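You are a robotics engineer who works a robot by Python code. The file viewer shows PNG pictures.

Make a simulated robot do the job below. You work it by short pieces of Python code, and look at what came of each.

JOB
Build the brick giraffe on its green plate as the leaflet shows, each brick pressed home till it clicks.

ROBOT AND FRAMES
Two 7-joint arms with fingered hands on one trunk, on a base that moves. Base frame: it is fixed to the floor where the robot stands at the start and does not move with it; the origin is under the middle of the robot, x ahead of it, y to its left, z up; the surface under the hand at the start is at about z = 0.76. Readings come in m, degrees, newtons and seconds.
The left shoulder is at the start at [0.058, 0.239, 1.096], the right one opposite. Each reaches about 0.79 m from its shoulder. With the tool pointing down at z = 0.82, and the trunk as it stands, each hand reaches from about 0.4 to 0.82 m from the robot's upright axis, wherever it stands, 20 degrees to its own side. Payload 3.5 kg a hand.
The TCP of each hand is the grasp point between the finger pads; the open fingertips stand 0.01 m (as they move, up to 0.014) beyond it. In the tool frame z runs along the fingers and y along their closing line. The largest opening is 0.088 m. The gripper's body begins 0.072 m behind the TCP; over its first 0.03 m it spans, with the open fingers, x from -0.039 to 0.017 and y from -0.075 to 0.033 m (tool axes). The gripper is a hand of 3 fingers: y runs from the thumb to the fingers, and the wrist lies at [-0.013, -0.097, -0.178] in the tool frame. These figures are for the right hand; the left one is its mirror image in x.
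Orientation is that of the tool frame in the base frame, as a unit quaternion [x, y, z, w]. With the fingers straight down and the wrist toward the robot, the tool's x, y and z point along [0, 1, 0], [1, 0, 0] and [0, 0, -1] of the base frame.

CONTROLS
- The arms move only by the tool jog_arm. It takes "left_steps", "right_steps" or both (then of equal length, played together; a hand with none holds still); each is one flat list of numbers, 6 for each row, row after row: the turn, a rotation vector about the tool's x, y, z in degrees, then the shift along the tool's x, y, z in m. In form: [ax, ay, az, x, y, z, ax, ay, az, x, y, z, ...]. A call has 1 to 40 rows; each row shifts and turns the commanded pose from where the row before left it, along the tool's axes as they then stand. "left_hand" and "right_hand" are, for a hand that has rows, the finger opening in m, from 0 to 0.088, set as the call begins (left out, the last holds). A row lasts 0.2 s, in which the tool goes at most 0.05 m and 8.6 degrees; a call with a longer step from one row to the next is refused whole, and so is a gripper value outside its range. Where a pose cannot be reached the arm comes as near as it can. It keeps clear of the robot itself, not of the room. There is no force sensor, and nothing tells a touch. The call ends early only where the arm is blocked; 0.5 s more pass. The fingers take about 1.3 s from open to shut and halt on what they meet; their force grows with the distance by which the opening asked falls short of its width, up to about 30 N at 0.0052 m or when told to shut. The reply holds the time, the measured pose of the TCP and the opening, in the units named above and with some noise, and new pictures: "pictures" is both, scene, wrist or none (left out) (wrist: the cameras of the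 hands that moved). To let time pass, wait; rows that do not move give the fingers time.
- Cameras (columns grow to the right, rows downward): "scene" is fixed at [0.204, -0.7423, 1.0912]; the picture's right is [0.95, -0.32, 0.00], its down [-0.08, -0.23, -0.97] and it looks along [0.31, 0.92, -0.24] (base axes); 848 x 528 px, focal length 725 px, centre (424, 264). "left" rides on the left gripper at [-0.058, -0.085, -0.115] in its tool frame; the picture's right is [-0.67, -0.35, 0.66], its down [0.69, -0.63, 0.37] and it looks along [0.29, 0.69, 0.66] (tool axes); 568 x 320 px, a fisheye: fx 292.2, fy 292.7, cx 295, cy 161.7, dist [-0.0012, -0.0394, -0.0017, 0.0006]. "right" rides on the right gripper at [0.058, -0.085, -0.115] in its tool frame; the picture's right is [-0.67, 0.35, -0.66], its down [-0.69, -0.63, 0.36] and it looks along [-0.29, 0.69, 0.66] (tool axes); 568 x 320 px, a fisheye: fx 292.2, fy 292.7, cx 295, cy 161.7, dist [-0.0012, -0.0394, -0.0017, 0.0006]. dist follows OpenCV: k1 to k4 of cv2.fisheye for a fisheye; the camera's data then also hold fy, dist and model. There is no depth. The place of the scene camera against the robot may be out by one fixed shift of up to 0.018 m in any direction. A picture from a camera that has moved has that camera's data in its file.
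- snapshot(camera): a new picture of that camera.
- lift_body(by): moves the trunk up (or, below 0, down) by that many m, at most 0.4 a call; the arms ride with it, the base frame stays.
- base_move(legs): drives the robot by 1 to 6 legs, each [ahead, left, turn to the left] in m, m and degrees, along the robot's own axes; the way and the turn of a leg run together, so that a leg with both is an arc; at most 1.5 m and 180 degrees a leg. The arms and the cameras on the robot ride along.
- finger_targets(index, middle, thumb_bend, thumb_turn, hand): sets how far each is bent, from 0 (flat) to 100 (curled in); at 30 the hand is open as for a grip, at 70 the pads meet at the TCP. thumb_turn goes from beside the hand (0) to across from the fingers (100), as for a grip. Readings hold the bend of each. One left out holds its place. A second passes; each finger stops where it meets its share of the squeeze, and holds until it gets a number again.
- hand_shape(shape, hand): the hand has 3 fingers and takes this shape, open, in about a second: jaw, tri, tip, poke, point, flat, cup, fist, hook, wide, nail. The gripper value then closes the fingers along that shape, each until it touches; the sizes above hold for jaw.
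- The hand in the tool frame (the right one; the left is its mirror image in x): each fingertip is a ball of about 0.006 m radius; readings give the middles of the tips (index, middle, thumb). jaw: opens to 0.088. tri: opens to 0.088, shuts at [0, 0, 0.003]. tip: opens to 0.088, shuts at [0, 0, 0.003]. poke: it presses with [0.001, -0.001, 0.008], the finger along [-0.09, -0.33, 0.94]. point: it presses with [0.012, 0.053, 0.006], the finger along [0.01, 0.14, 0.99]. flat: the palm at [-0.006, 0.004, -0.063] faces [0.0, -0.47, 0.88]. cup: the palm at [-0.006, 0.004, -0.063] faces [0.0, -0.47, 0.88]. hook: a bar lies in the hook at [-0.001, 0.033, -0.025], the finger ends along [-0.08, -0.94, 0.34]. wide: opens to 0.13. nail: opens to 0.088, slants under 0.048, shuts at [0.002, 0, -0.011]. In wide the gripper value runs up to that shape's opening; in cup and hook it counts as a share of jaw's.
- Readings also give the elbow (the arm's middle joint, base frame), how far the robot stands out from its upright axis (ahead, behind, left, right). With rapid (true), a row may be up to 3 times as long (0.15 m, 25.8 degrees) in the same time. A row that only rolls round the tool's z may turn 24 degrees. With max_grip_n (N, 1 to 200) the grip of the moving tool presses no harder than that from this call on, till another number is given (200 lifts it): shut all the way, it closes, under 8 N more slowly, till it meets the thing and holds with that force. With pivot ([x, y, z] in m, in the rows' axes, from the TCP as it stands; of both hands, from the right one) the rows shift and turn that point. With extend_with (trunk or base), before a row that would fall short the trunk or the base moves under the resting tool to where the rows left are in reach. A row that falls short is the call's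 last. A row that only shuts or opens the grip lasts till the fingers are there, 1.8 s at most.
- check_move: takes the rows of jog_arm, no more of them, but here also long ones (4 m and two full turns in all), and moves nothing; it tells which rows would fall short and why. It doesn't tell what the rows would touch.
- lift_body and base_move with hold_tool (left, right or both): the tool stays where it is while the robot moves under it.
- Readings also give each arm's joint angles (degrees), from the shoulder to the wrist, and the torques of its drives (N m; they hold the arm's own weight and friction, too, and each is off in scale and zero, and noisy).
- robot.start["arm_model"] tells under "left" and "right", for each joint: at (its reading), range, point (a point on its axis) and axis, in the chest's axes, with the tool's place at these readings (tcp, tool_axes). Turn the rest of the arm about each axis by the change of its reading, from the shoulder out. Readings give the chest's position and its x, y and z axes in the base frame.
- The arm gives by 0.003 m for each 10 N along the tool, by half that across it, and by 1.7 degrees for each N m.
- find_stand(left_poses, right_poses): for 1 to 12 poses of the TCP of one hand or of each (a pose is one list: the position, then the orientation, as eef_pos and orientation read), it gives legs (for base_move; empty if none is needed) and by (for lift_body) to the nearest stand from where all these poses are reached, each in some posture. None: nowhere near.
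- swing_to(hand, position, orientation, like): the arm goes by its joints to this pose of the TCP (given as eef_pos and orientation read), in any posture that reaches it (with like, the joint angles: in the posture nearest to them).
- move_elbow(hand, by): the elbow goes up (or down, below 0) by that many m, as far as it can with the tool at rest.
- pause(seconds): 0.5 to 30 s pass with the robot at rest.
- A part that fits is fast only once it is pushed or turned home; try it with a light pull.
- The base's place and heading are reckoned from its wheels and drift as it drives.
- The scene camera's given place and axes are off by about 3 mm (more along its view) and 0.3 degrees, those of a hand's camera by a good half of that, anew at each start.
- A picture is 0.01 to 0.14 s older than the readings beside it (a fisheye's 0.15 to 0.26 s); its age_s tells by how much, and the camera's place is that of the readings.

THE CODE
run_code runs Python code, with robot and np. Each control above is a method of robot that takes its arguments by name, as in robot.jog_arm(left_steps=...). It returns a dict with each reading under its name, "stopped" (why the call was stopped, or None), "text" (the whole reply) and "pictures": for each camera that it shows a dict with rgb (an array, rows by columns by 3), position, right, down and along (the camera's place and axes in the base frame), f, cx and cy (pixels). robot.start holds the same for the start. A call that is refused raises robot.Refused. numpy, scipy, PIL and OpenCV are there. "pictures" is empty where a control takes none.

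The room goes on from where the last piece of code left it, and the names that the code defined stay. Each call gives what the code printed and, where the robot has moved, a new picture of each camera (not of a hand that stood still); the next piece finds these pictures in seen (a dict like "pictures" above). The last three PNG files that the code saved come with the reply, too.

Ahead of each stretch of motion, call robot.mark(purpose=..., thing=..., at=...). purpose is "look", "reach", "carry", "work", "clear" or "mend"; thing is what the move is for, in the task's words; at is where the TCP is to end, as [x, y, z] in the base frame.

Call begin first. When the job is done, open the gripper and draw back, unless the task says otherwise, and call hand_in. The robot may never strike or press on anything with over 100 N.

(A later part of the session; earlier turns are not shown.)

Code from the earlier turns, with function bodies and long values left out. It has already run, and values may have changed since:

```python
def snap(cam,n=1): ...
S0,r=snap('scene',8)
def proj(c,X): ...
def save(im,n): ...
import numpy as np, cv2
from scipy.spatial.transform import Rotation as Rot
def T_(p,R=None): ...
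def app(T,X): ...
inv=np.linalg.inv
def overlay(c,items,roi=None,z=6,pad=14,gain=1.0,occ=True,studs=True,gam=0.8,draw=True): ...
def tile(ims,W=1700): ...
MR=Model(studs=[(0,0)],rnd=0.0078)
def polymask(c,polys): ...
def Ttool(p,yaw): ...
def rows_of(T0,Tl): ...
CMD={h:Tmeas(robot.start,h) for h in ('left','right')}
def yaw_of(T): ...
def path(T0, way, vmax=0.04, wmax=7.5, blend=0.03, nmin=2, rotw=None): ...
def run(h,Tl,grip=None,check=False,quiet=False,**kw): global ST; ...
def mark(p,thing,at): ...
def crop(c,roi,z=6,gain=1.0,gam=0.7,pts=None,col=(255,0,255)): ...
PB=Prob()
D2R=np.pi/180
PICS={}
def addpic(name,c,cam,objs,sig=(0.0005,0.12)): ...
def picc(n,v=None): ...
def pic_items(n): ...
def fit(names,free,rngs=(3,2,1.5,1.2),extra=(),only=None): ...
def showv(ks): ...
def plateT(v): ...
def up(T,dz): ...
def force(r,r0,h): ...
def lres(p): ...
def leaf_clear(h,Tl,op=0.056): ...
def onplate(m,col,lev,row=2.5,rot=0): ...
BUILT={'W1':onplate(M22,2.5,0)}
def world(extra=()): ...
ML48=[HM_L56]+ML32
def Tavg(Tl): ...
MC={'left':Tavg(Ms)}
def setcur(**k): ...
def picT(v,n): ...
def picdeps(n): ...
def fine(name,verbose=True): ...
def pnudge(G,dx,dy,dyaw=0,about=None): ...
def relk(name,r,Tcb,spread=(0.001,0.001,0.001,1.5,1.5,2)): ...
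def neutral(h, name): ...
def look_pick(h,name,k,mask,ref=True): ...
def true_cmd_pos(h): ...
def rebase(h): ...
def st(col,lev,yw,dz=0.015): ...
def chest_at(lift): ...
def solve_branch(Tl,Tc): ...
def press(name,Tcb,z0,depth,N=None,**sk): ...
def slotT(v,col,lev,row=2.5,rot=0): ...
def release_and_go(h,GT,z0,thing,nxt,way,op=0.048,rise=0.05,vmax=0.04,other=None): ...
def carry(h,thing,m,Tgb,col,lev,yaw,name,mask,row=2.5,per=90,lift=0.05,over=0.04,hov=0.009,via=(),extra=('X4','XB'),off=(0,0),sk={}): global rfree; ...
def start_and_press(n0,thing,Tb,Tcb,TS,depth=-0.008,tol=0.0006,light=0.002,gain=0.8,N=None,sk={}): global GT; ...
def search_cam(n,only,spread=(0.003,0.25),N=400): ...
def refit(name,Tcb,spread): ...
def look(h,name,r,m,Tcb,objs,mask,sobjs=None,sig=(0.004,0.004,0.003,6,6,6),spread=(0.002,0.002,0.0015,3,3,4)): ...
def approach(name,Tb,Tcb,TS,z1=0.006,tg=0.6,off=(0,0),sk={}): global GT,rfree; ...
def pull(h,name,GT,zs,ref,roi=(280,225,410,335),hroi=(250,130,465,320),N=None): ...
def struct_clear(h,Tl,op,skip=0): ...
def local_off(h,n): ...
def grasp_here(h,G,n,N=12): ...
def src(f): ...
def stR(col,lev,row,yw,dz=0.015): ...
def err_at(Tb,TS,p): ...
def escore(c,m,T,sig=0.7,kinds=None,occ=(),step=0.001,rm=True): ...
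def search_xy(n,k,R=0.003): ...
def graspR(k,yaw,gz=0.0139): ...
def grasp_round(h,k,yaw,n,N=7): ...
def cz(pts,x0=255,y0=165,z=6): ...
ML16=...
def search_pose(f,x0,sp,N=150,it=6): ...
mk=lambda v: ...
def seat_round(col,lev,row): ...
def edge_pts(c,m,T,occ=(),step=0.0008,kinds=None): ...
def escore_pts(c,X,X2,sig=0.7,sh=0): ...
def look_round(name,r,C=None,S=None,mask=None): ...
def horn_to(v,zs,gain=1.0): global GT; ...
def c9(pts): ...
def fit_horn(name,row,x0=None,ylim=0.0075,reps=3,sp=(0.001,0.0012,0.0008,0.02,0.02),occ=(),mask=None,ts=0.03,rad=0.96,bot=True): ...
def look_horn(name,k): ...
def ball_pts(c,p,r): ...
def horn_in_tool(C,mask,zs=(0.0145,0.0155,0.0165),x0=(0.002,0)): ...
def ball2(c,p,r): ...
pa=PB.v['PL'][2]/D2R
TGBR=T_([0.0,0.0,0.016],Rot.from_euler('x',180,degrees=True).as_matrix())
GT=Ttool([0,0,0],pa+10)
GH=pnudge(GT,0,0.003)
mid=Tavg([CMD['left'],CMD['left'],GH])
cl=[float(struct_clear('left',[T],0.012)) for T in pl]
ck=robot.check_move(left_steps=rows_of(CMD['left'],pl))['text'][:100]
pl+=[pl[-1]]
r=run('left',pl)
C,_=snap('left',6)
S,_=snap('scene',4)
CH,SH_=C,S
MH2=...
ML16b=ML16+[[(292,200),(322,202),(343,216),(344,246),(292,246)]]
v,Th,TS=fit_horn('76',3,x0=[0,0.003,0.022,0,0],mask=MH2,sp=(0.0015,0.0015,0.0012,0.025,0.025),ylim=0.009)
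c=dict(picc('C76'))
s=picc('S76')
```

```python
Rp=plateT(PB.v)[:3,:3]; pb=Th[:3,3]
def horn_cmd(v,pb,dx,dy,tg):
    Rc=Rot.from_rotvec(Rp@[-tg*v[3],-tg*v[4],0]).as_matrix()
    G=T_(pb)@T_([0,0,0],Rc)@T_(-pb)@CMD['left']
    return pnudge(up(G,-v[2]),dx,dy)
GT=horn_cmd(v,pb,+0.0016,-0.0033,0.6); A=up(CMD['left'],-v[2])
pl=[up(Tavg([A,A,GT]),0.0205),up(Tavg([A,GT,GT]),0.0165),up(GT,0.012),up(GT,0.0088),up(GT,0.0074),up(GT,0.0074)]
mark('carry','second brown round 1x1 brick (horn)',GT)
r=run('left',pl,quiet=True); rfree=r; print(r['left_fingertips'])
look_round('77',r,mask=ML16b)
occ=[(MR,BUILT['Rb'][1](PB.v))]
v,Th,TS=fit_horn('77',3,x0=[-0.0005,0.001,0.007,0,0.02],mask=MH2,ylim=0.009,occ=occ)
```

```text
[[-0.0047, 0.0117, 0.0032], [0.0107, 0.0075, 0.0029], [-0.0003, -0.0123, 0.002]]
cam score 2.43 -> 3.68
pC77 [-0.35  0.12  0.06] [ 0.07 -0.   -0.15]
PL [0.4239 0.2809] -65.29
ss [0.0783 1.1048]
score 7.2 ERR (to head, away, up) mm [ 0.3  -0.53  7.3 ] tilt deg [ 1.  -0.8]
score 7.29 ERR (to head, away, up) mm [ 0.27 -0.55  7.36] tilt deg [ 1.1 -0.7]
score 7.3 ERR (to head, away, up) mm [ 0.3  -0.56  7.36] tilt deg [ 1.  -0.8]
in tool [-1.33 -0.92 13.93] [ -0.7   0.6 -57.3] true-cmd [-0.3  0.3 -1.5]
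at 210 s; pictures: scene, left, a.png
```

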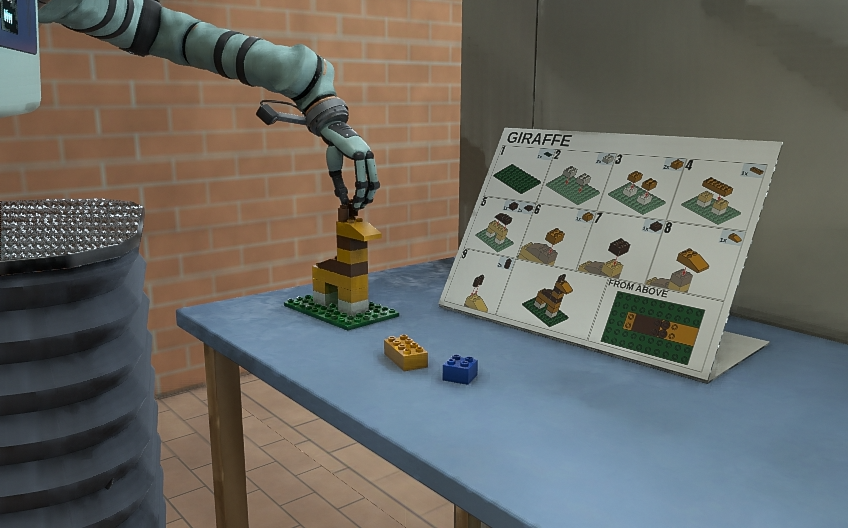

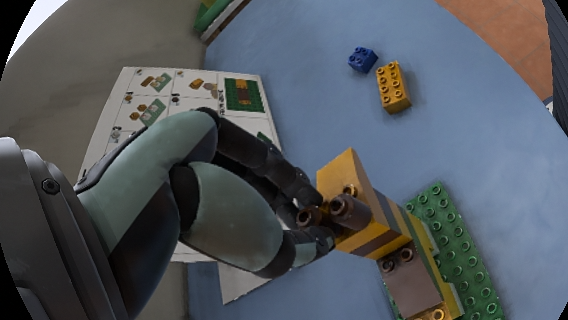

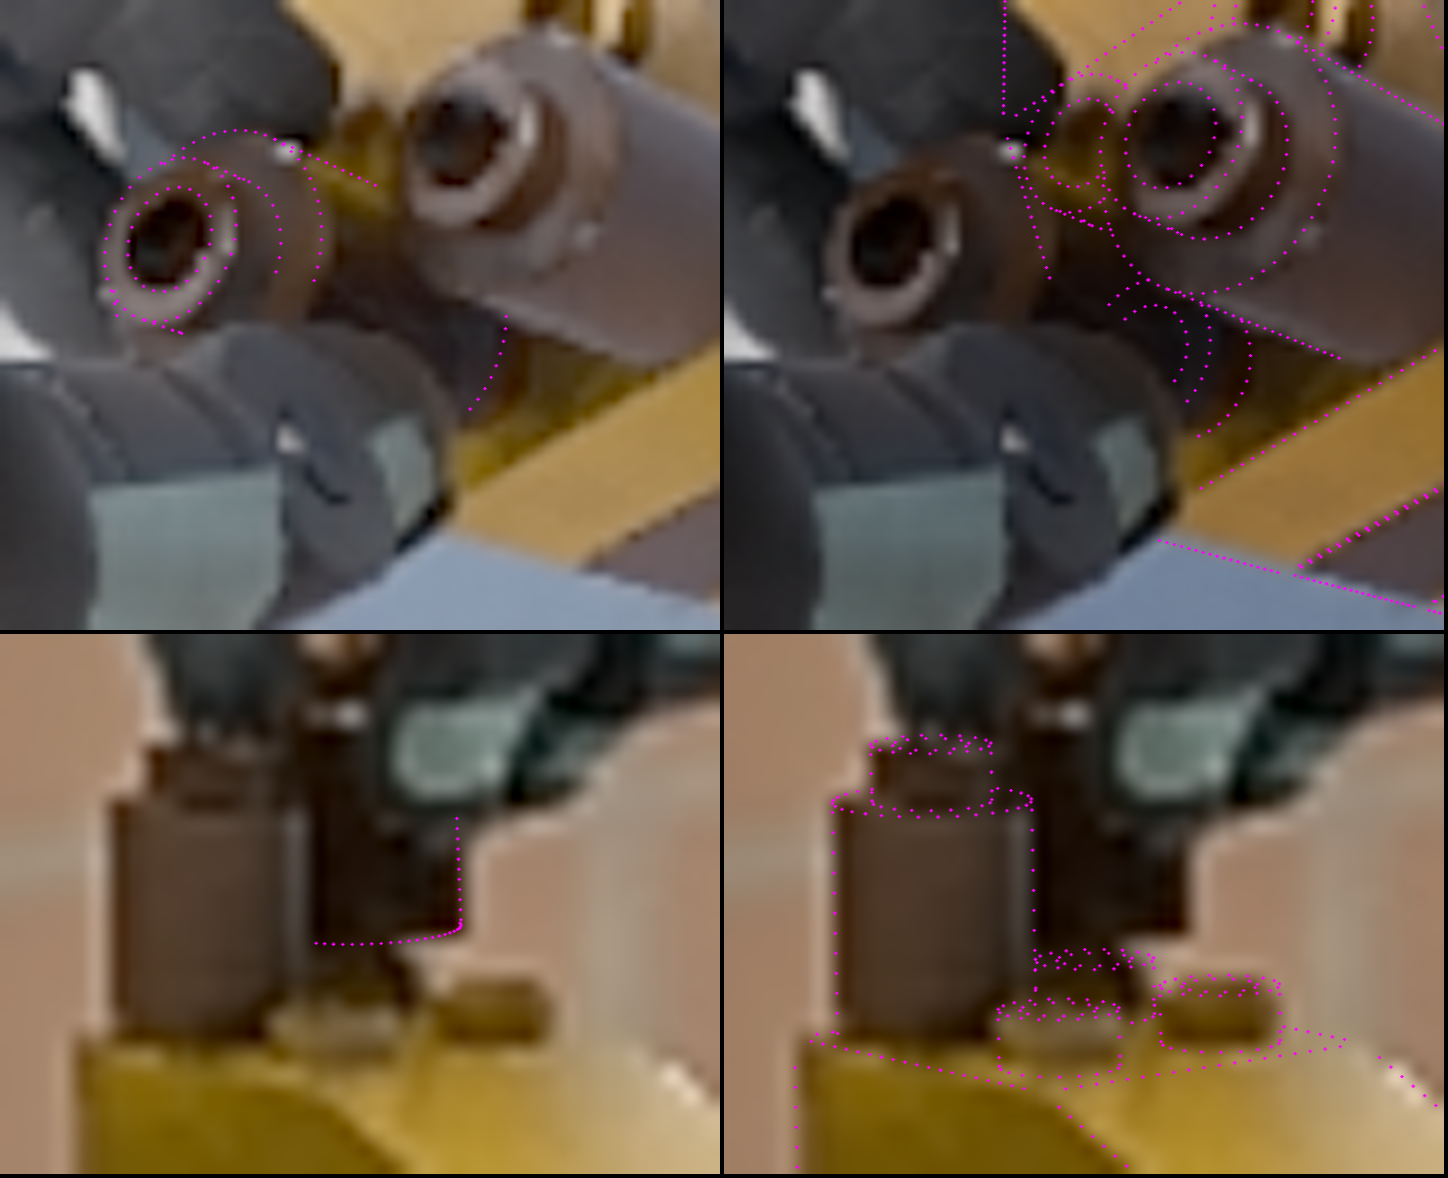

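```python
GT=pnudge(up(CMD['left'],-v[2]),-0.0004,0.0004); mark('work','second brown round 1x1 brick (horn)',GT)
r=run('left',[up(GT,z) for z in (0.0062,0.005,0.0038,0.0026,0.0016,0.0016)],quiet=True); print('force',force(r,rfree,'left'),r['left_fingertips'])
look_round('78',r,mask=ML16b); occ=[(MR,BUILT['Rb'][1](PB.v))]
v,Th,TS=fit_horn('78',3,x0=[0,0,0.004,0,0],mask=MH2,ylim=0.009,occ=occ)
```

```text
force [1.6781 2.4449 3.6926] [[-0.0042, 0.0098, 0.0029], [0.0107, 0.0075, 0.0029], [-0.0003, -0.0123, 0.002]]
cam score 2.5 -> 3.72
pC78 [-0.06  0.65  0.56] [ 0.05 -0.   -0.1 ]
PL [0.4239 0.2812] -65.27
ss [0.0201 0.988 ]
score 7.88 ERR (to head, away, up) mm [-1.86  1.28  4.69] tilt deg [1.  1.2]
score 7.96 ERR (to head, away, up) mm [-1.93  1.15  4.69] tilt deg [0.5 1.1]
score 7.96 ERR (to head, away, up) mm [-1.92  1.13  4.7 ] tilt deg [0.5 1.1]
in tool [-0.6  -2.08 12.88] [ -0.5   2.5 -57.2] true-cmd [0.2 1.5 0.6]
at 211 s; pictures: scene, left, a.png
```

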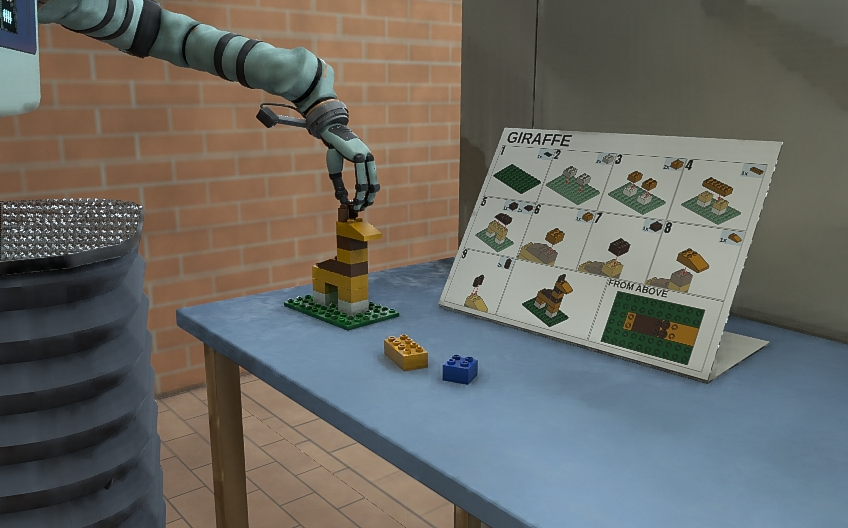

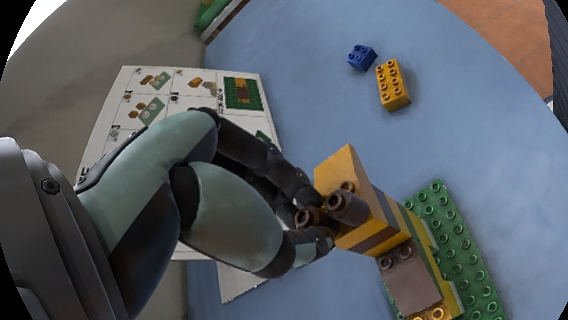

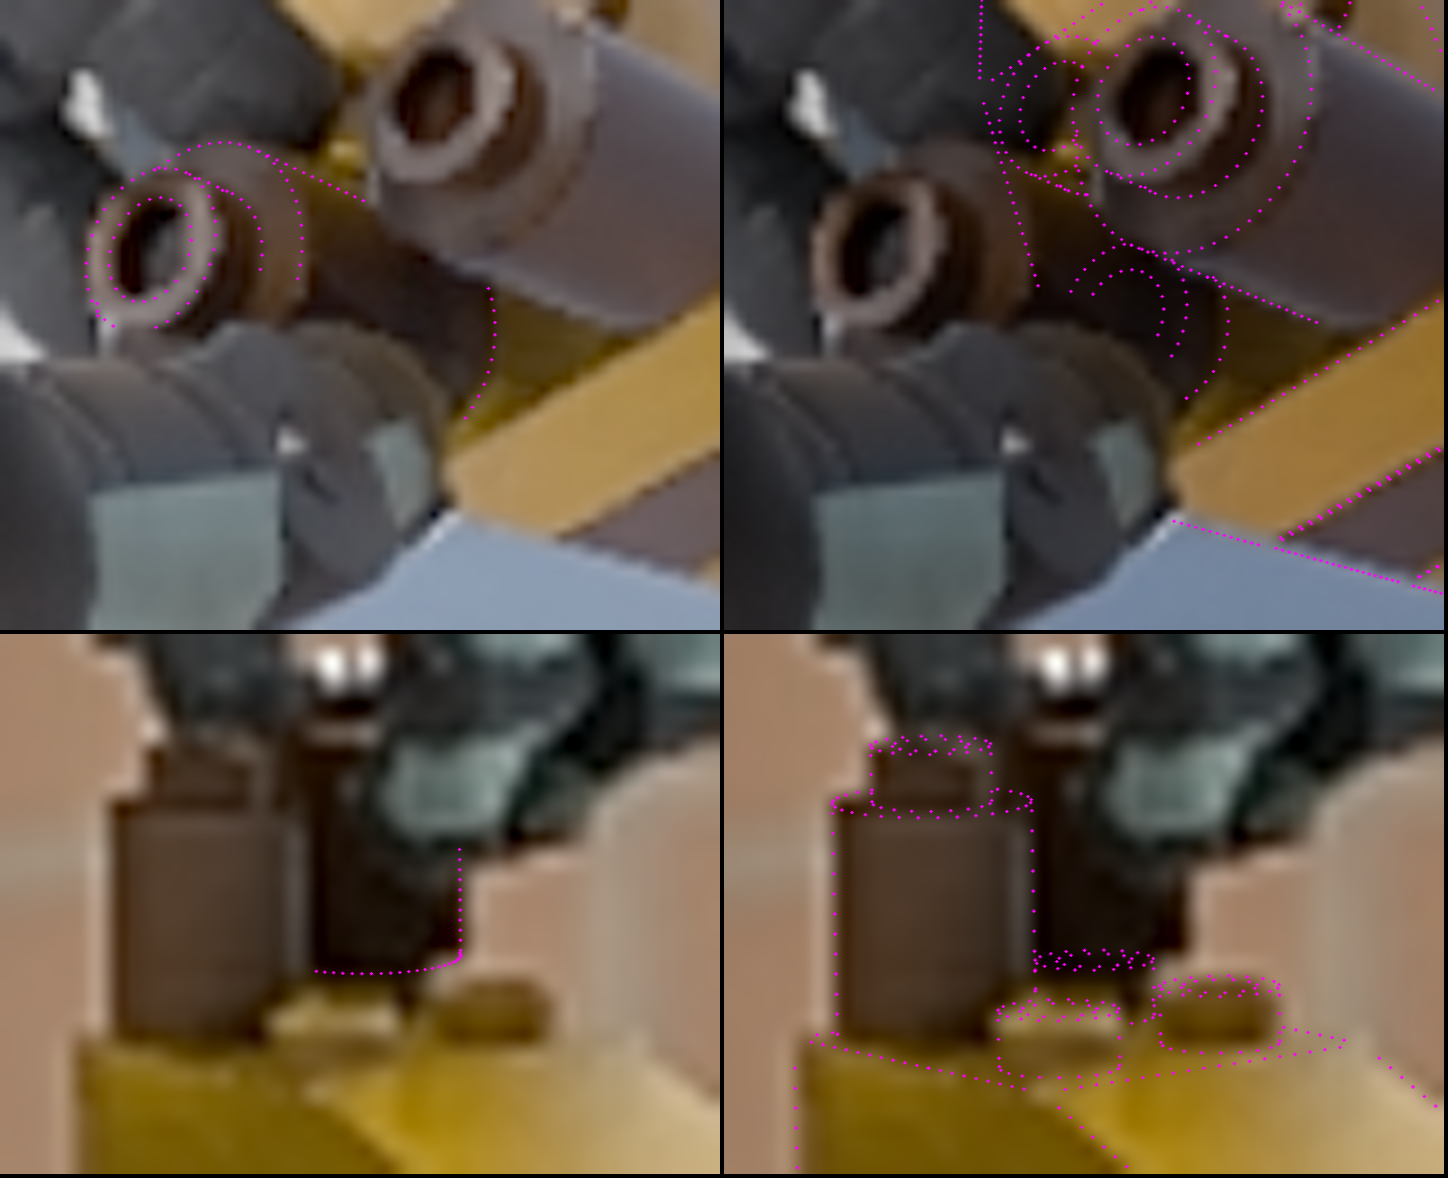

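```python
G0=GT.copy(); GT=pnudge(G0,0.0011,-0.0007); mark('mend','second brown round 1x1 brick (horn)',GT)
pl=[up(pnudge(G0,0.0003,-0.0002),0.0027),up(pnudge(G0,0.0007,-0.00045),0.0029),up(GT,0.0027),up(GT,0.0018),up(GT,0.001),up(GT,0.001)]
r=run('left',pl,quiet=True); print('force',force(r,rfree,'left'),r['left_fingertips'])
look_round('79',r,mask=ML16b); occ=[(MR,BUILT['Rb'][1](PB.v))]
v,Th,TS=fit_horn('79',3,x0=[-0.0005,0.0003,0.004,0,0],mask=MH2,ylim=0.009,occ=occ)
```

```text
force [0.4963 1.2547 3.3275] [[-0.005, 0.0108, 0.0023], [0.0107, 0.0075, 0.0029], [-0.0003, -0.0123, 0.002]]
cam score 2.5 -> 3.73
pC79 [-0.4   0.45  0.72] [ 0.09  0.03 -0.23]
PL [0.424  0.2804] -65.29
ss [-0.139   1.1211]
score 7.06 ERR (to head, away, up) mm [ 0.4  -0.15  4.02] tilt deg [-3.   1.9]
score 6.99 ERR (to head, away, up) mm [-0.01 -0.33  3.93] tilt deg [-3.4  3.1]
score 7.03 ERR (to head, away, up) mm [-0.03 -0.47  3.97] tilt deg [-3.7  3.2]
in tool [-1.36 -1.17 13.87] [  3.4   5.3 -57. ] true-cmd [-0.1  0.7  1.4]
at 212 s; pictures: scene, a.png
```

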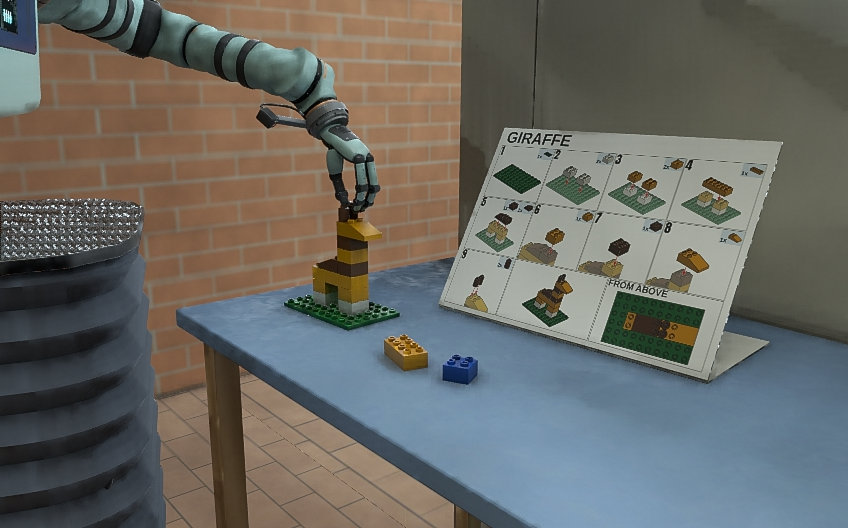

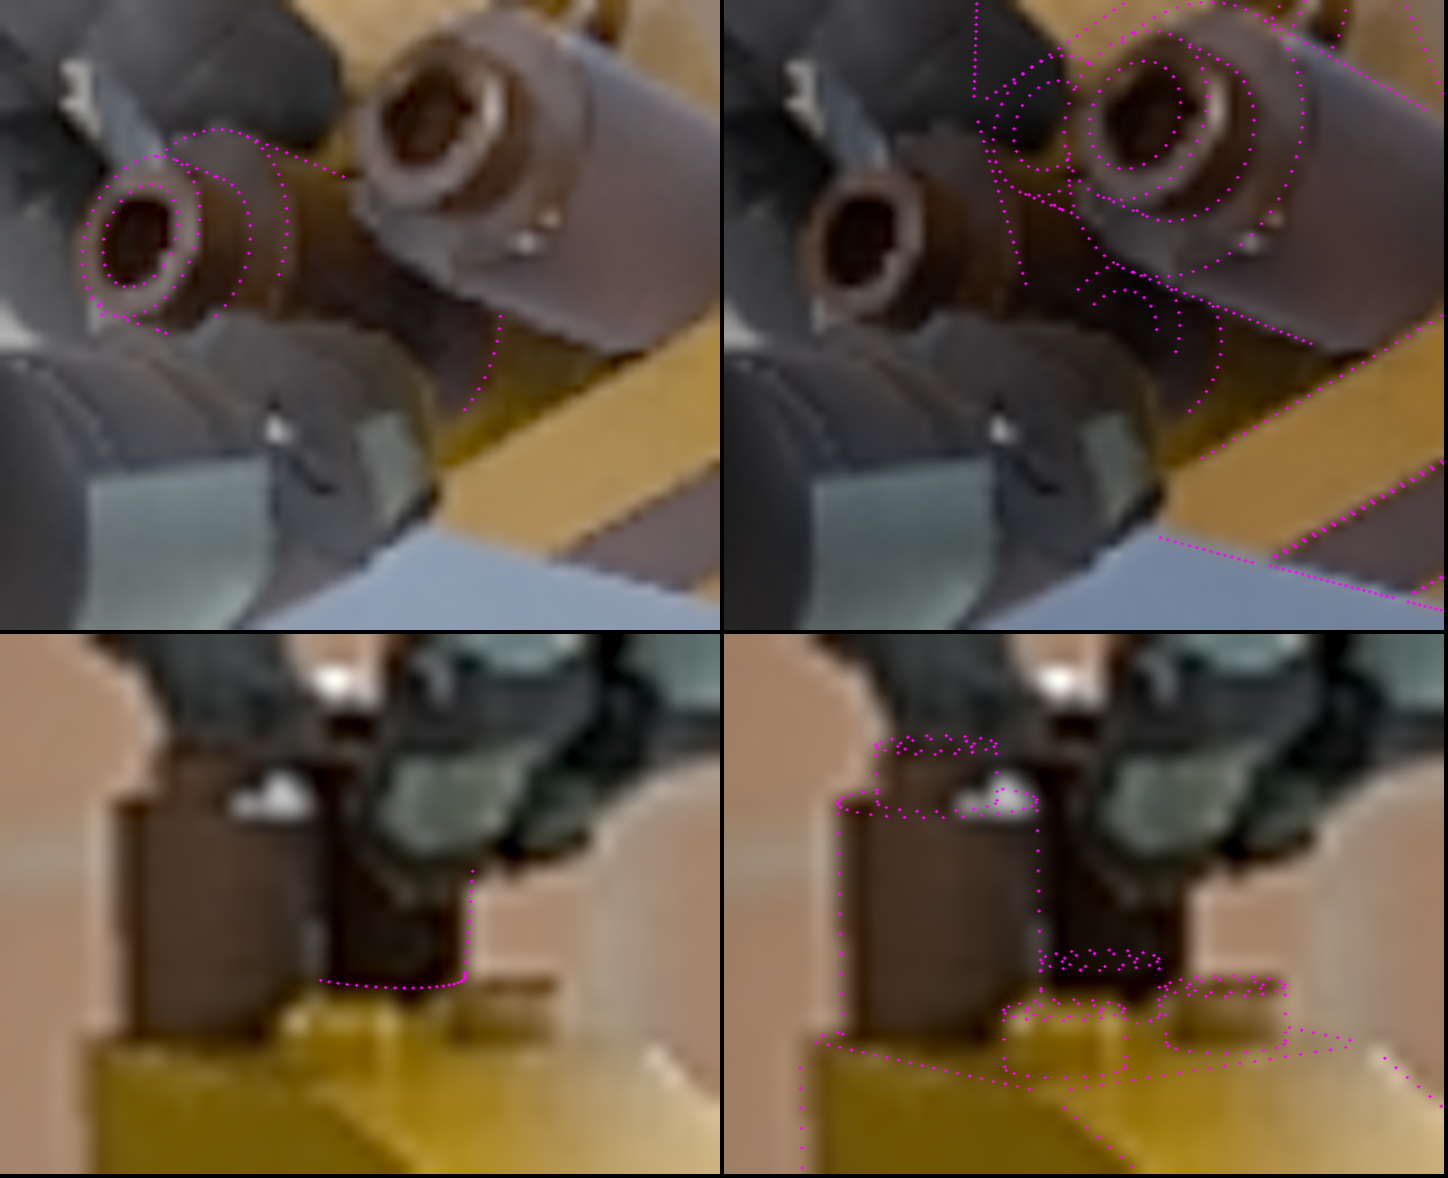

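```python
GT=pnudge(GT,-0.0002,0.0); mark('work','second brown round 1x1 brick (horn)',up(GT,-0.0062))
r=run('left',[up(GT,z) for z in (-0.001,-0.0036,-0.0062,-0.0062)],quiet=True); print('force',force(r,rfree,'left'),r['left_fingertips'])
look_round('80p',r,mask=ML16b); occ=[(MR,BUILT['Rb'][1](PB.v))]
v,Th,TS=fit_horn('80p',3,x0=[0,0,0.001,0,0],mask=MH2,ylim=0.009,occ=occ)
```

```text
force [0.1421 1.5284 8.7726] [[-0.0052, 0.0101, 0.003], [0.0107, 0.0075, 0.0029], [-0.0013, -0.0116, 0.0024]]
cam score 2.28 -> 3.7
pC80p [0.   0.61 1.02] [ 0.04 -0.1  -0.12]
PL [0.4242 0.2803] -65.27
ss [0.1066 1.116 ]
score 6.77 ERR (to head, away, up) mm [-1.59 -2.08  2.38] tilt deg [-0.8 -0.4]
score 6.71 ERR (to head, away, up) mm [-1.63 -2.23  2.41] tilt deg [-1.2 -0.4]
score 6.69 ERR (to head, away, up) mm [-1.67 -2.32  2.4 ] tilt deg [-1.5 -0.3]
in tool [-2.39 -2.5   9.33] [  1.8   1.5 -57.2] true-cmd [-0.5  0.6  2.6]
at 214 s; pictures: scene, left, a.png
```

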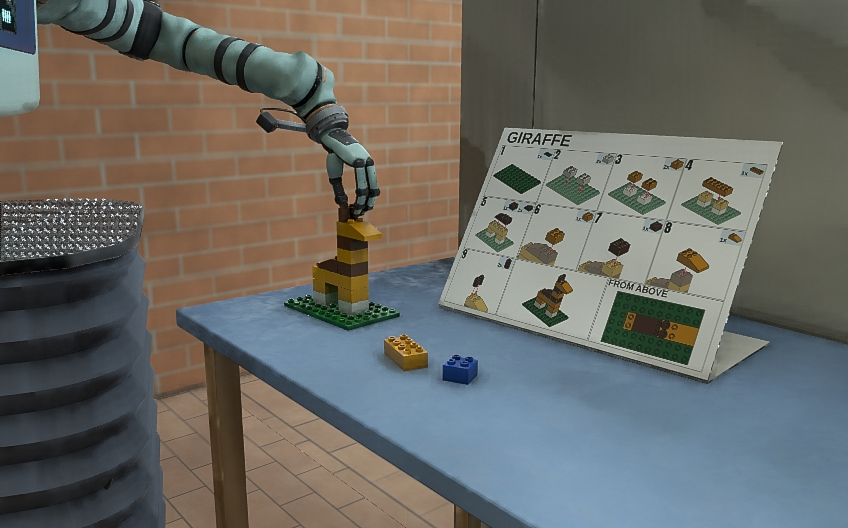

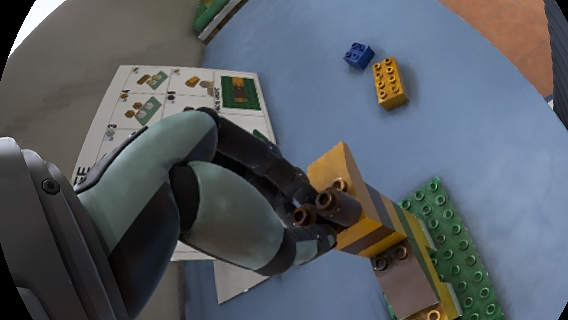

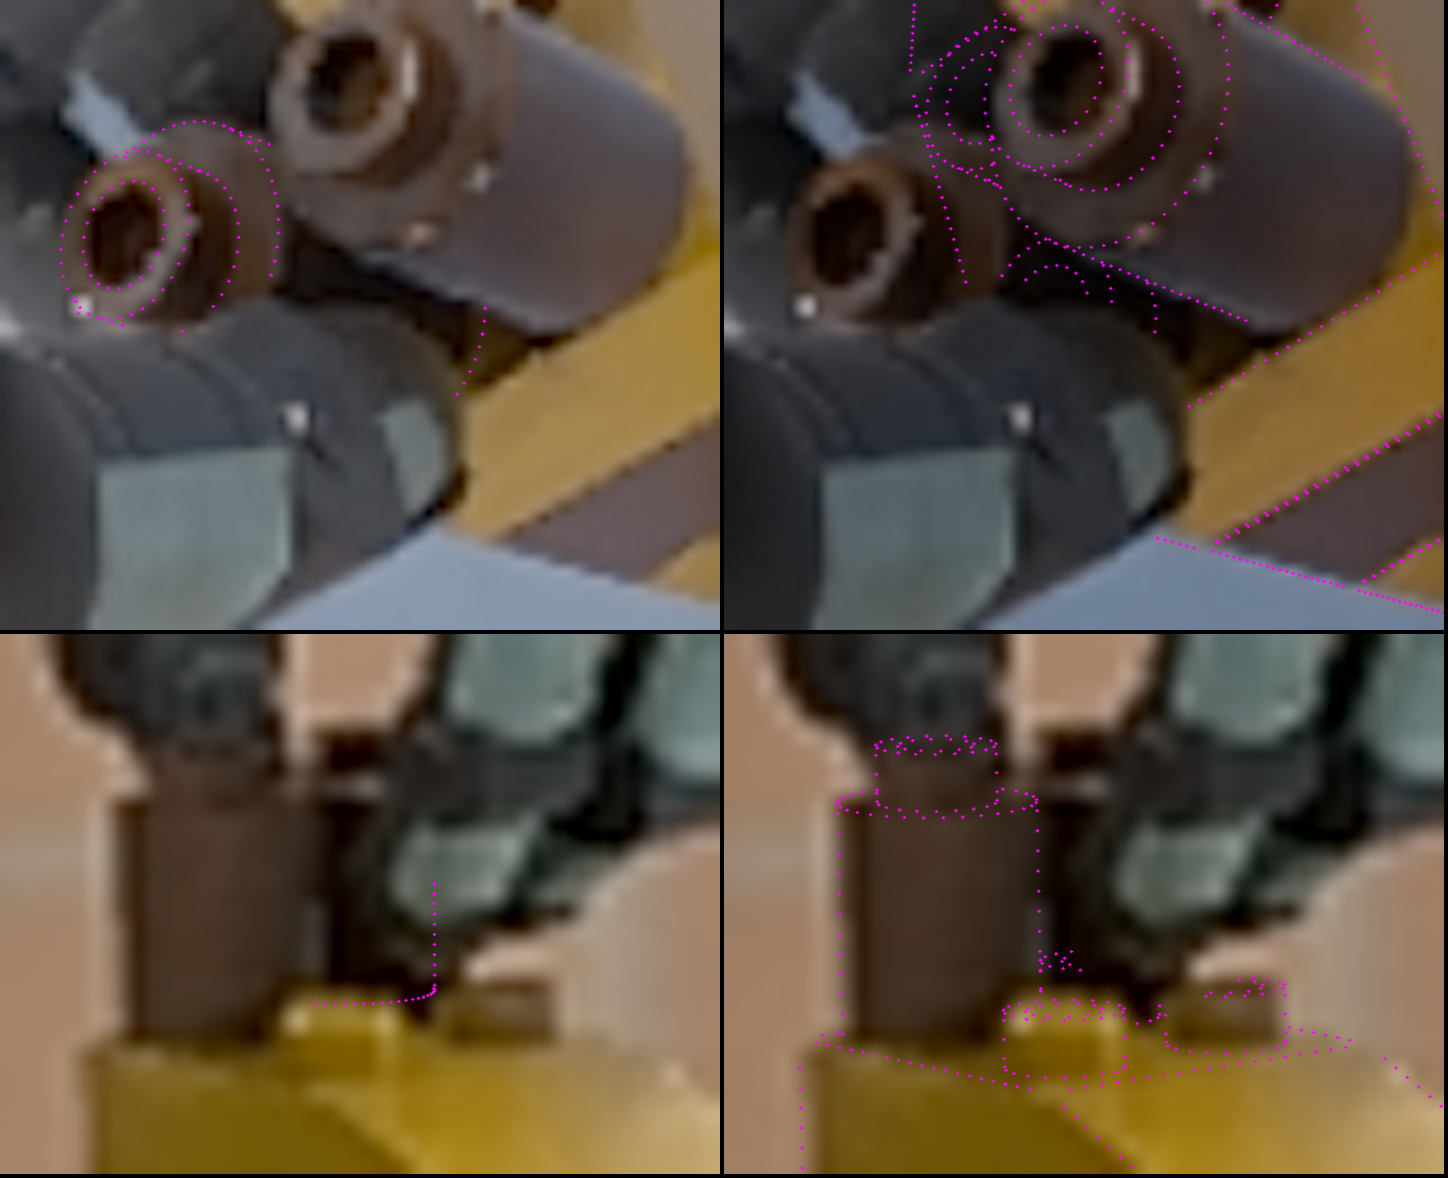

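```python
c=dict(picc('C80p')); c['mask']=polymask(c,MH2); s=picc('S80p'); TS=seat_round(6,7,3); T1=seat_round(6,7,2)
for nm,T,oc in (('second',TS,[(MR,T1)]),('first',T1,[])):
    P,Tn,K=edge_pts(c,MR,T,oc); k=P[:,2]>0.0175; P,Tn=P[k],Tn[k]; kk=np.hypot(P[:,0],P[:,1])>0.007; P[kk,:2]*=0.96
    zs=np.arange(-0.002,0.0041,0.0002); sc=[escore_pts(c,app(up(T,z),P),app(up(T,z),P+Tn*1e-4)).mean() for z in zs]; print(nm,'best height over seat, mm',round(zs[np.argmax(sc)]*1000,1),round(max(sc),2))
u=proj(s,app(TS,[0,0,0.012])).astype(int); rs=(u[0]-20,u[1]-15,u[0]+20,u[1]+15)
save(tile([overlay(c,[(MR,TS),(MR,T1)],roi=(285,185,365,250),z=9),overlay(s,[(MR,TS),(MR,T1)],roi=rs,z=18),crop(picc('S79'),rs,18,gam=0.6),crop(s,rs,18,gam=0.6)],1500),'a.png')
```

```text
second best height over seat, mm -0.2 3.94
first best height over seat, mm -0.2 3.96
at 214 s; pictures: a.png
```

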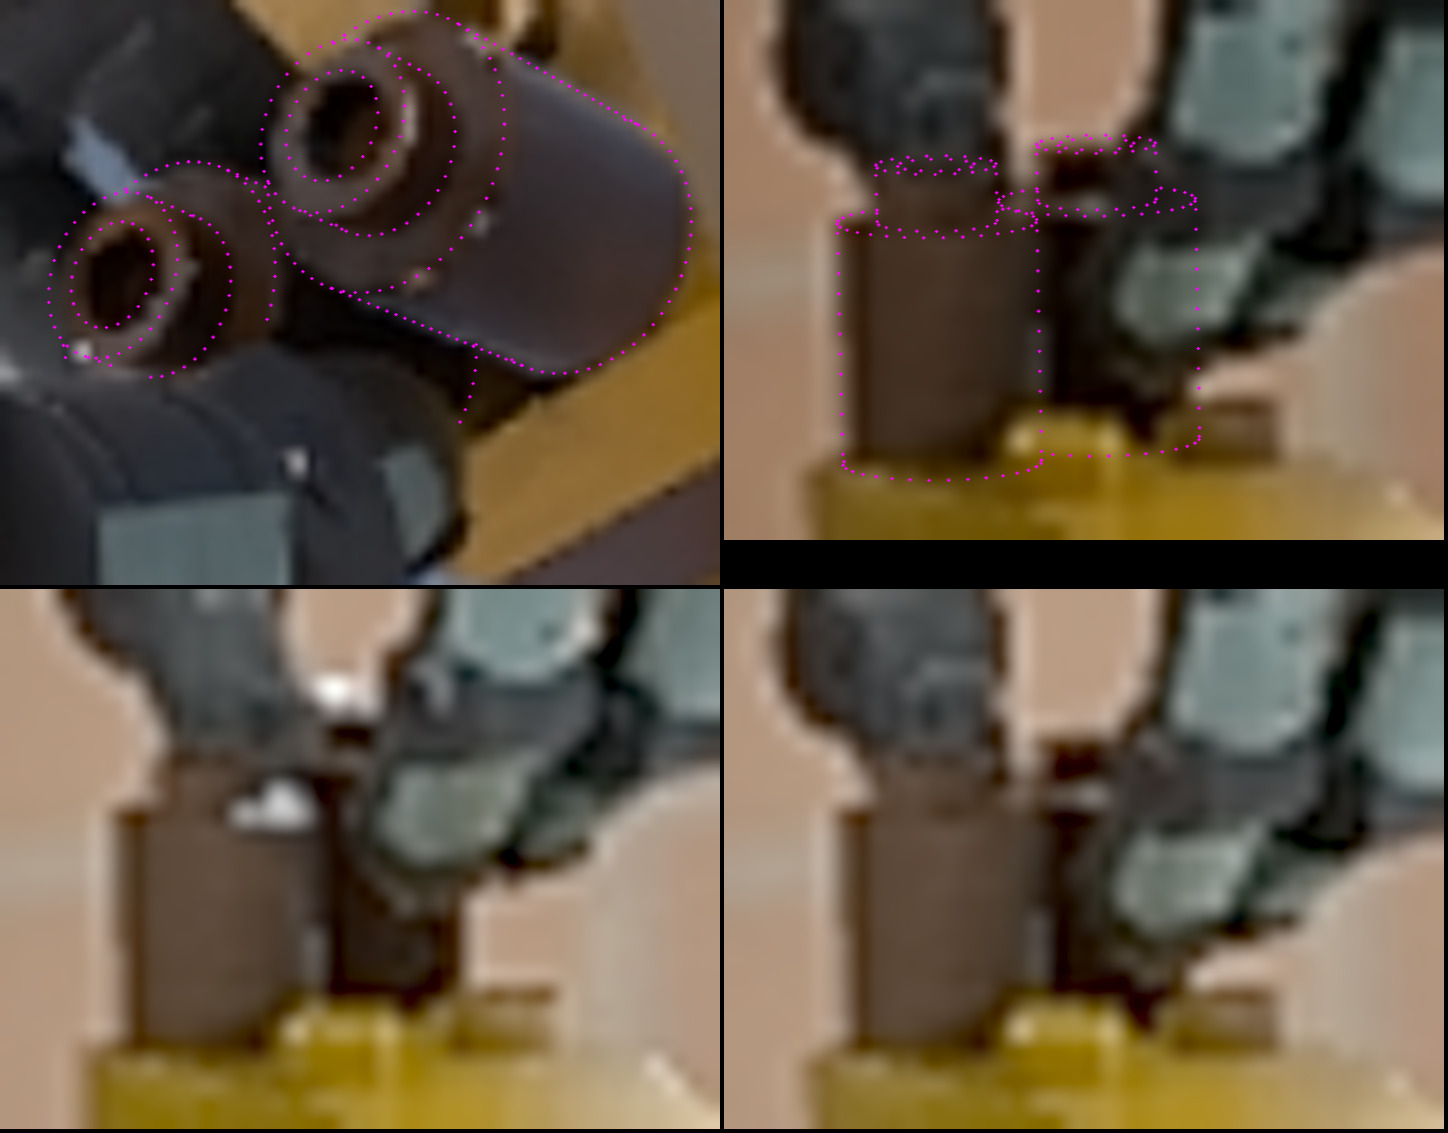

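```python
Tg=picT(PB.v,'C80p')@inv(MC['left']); z0=float(Tg[2,3]-GT[2,3]); print(z0)
mark('work','second brown round 1x1 brick (light pull)',up(GT,z0+0.0046))
pull('left','81',GT,[z0-0.001,z0+0.002,z0+0.0046,z0+0.0046],'80p',roi=(275,195,405,335),hroi=(285,180,385,270))
A=PICS['S80p']['c']; B=PICS['S81']['c']
save(tile([crop(A,(275,195,405,335),6),crop(B,(275,195,405,335),6),crop(PICS['C80p']['c'],(285,180,385,270),7),crop(PICS['C81']['c'],(285,180,385,270),7)],1600),'a.png')
```

```text
-0.0036385149468728395
force [ 0.9347  0.1342 -1.5836]
plate head end moved right, up (mm): 0.5 0.9
plate tail end moved right, up (mm): 3.8 1.4
leg moved right, up (mm): 0.9 1.4
at 215 s; pictures: scene, left, a.png
```

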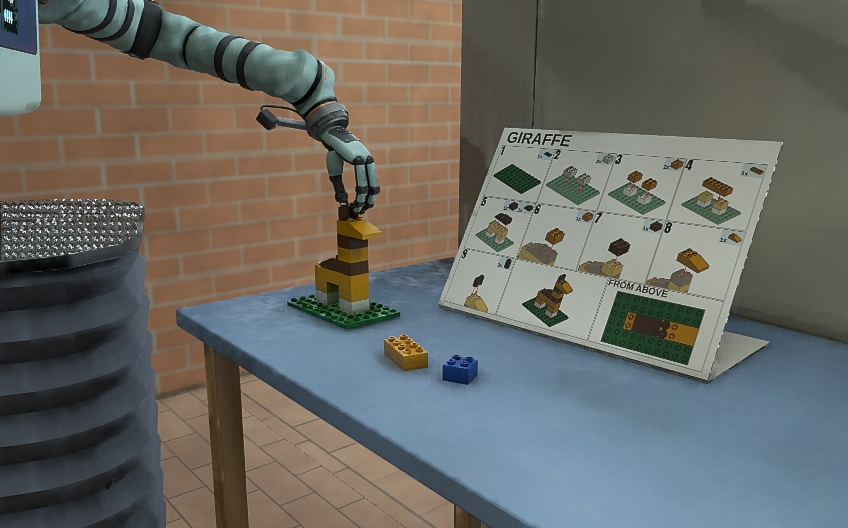

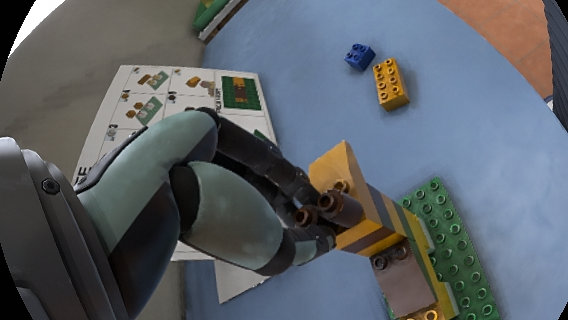

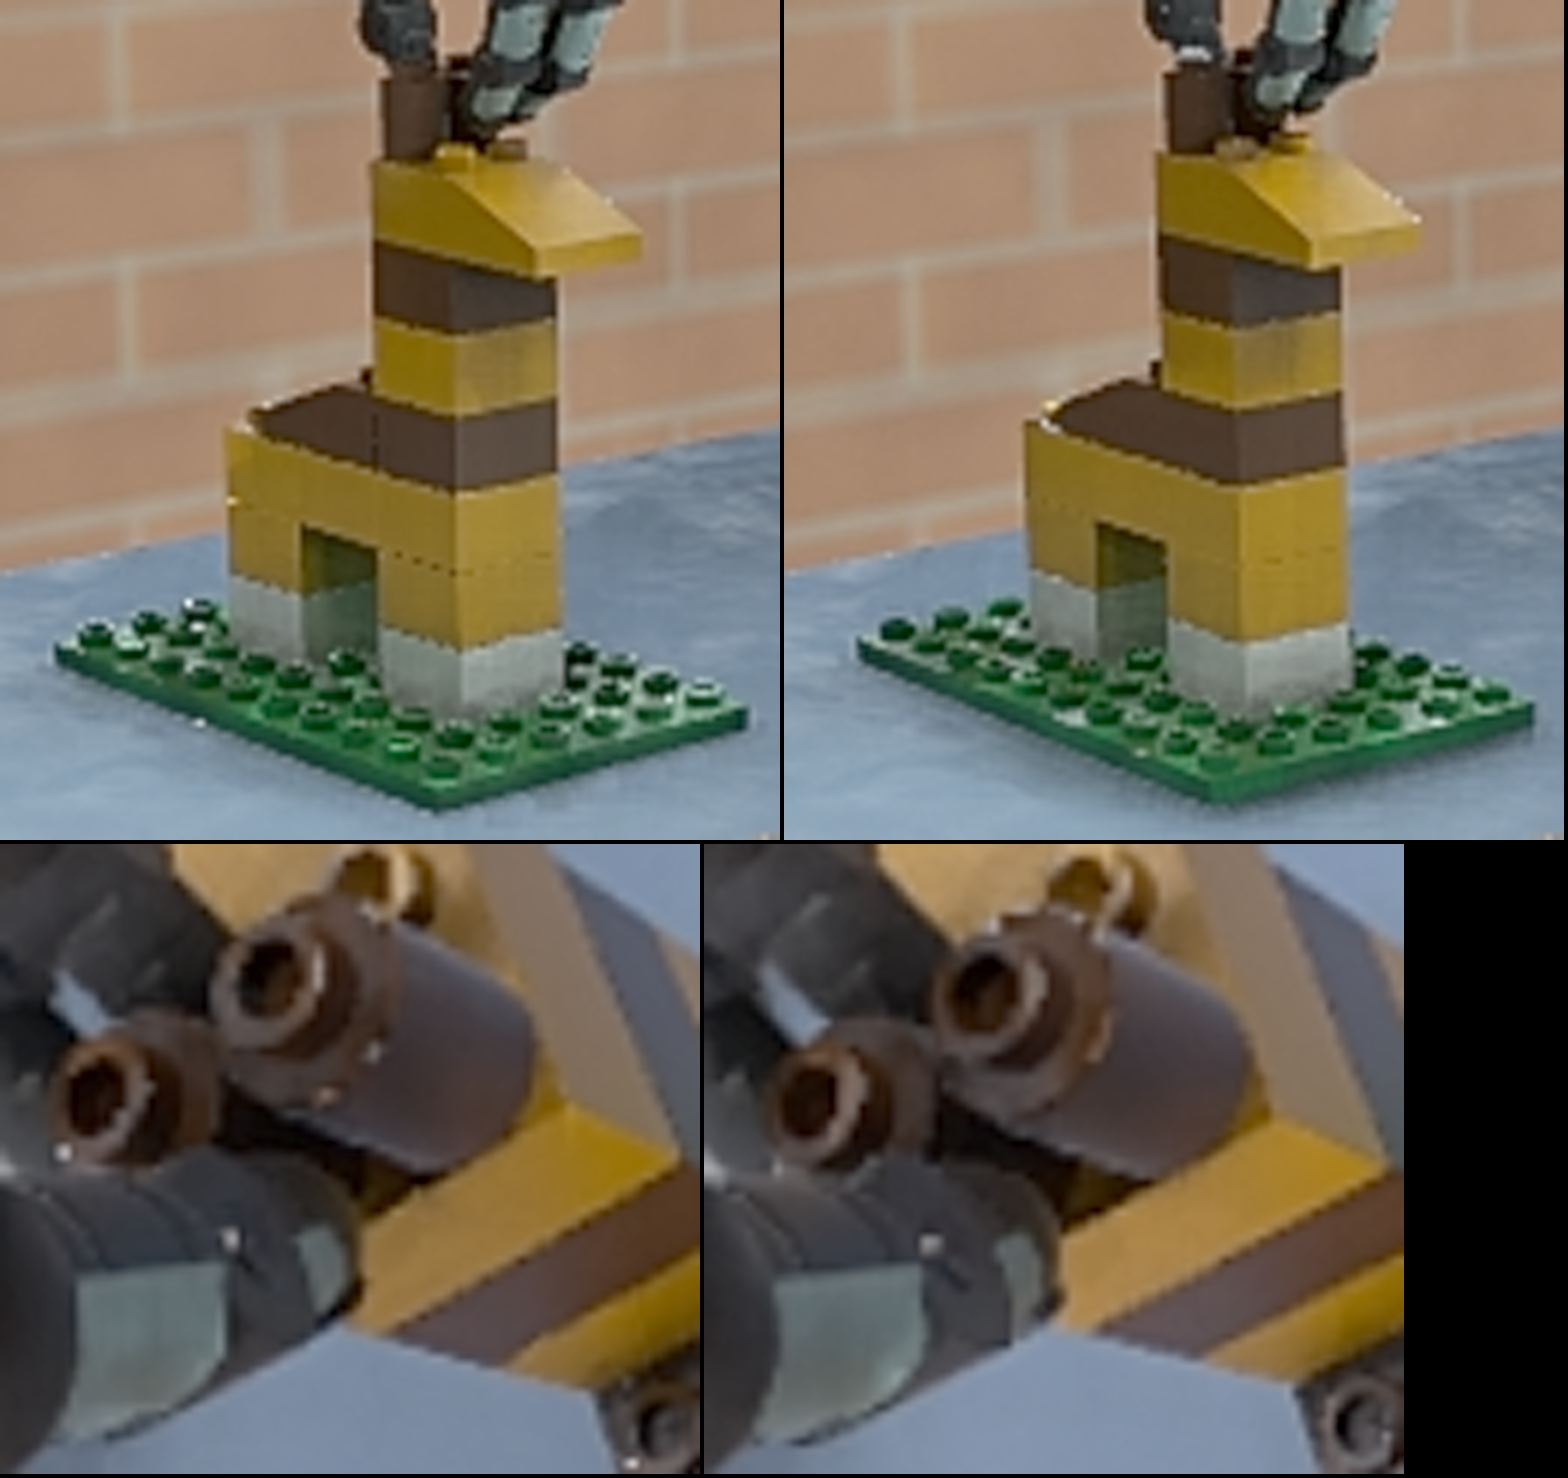

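```python
BUILT['Ra']=onplate(MR,6,7,row=3)
G1=pnudge(GT,0.0005,0.0005); END=Ttool([0.40,0.345,1.05],-55)
pl=path(up(G1,z0+0.0012),[up(G1,0.055),END],blend=0.02,vmax=0.04)
print([float(struct_clear('left',[T],0.06)) for T in pl],leaf_clear('left',pl,0.07))
ck=robot.check_move(left_steps=rows_of(CMD['left'],pl))['text'][:100]; print(ck); assert 'every row' in ck
mark('clear','brick giraffe',END)
run('left',[up(Tavg([GT,G1]),z0+0.0028),up(G1,z0+0.0012)],quiet=True)
r=run('left',[CMD['left']]*3+pl+[pl[-1]],grip=0.07)
C,_=snap('left',6); S,_=snap('scene',8); C['mask']=polymask(C,ML48[:1]); S['mask']=S0['mask']
addpic('S82',S,'scene',world(('X4','XB'))); PB.add('PL',PB.v['PL'],[0.004,0.004,2*D2R]); fit(['S82'],['PL'],(4,3,2,1.5,1.2),only=list(world())); showv(['PL'])
save(tile([crop(S,(275,195,410,335),6,gam=0.75),overlay(picc('S82'),pic_items('S82'),roi=(275,195,410,335),z=6,studs=False),crop(S,(500,262,600,335),8,gam=0.9),overlay(picc('S82'),pic_items('S82'),roi=(375,320,490,395),z=7,studs=False)],1700),'a.png')
```

```text
[0.0044, 0.0205, 0.0396, 0.0579, 0.081, 0.1039, 0.1191, 0.1243] 0.153
every row is in reach
left fingertips at the last pose, as now bent (base frame): [[0.4, 0.333, 1.05
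left t=220.0 stopped=None pos=[0.3983 0.3458 1.0521] yaw=-54.83 tilt=[0.22 0.07] meas-cmd=[-1.7  0.8  2.1]mm grip=0.0687
   q [39.0, 104.3, -42.8, 115.5, 137.9, -52.7, -27.2] elbow [0.0877, 0.5292, 1.2926] tq [6.69, 9.82, 5.88, -1.03, 0.15, 0.23, 0.04]
PL [0.4267 0.2849] -69.01
at 220 s; pictures: scene, left, a.png
```

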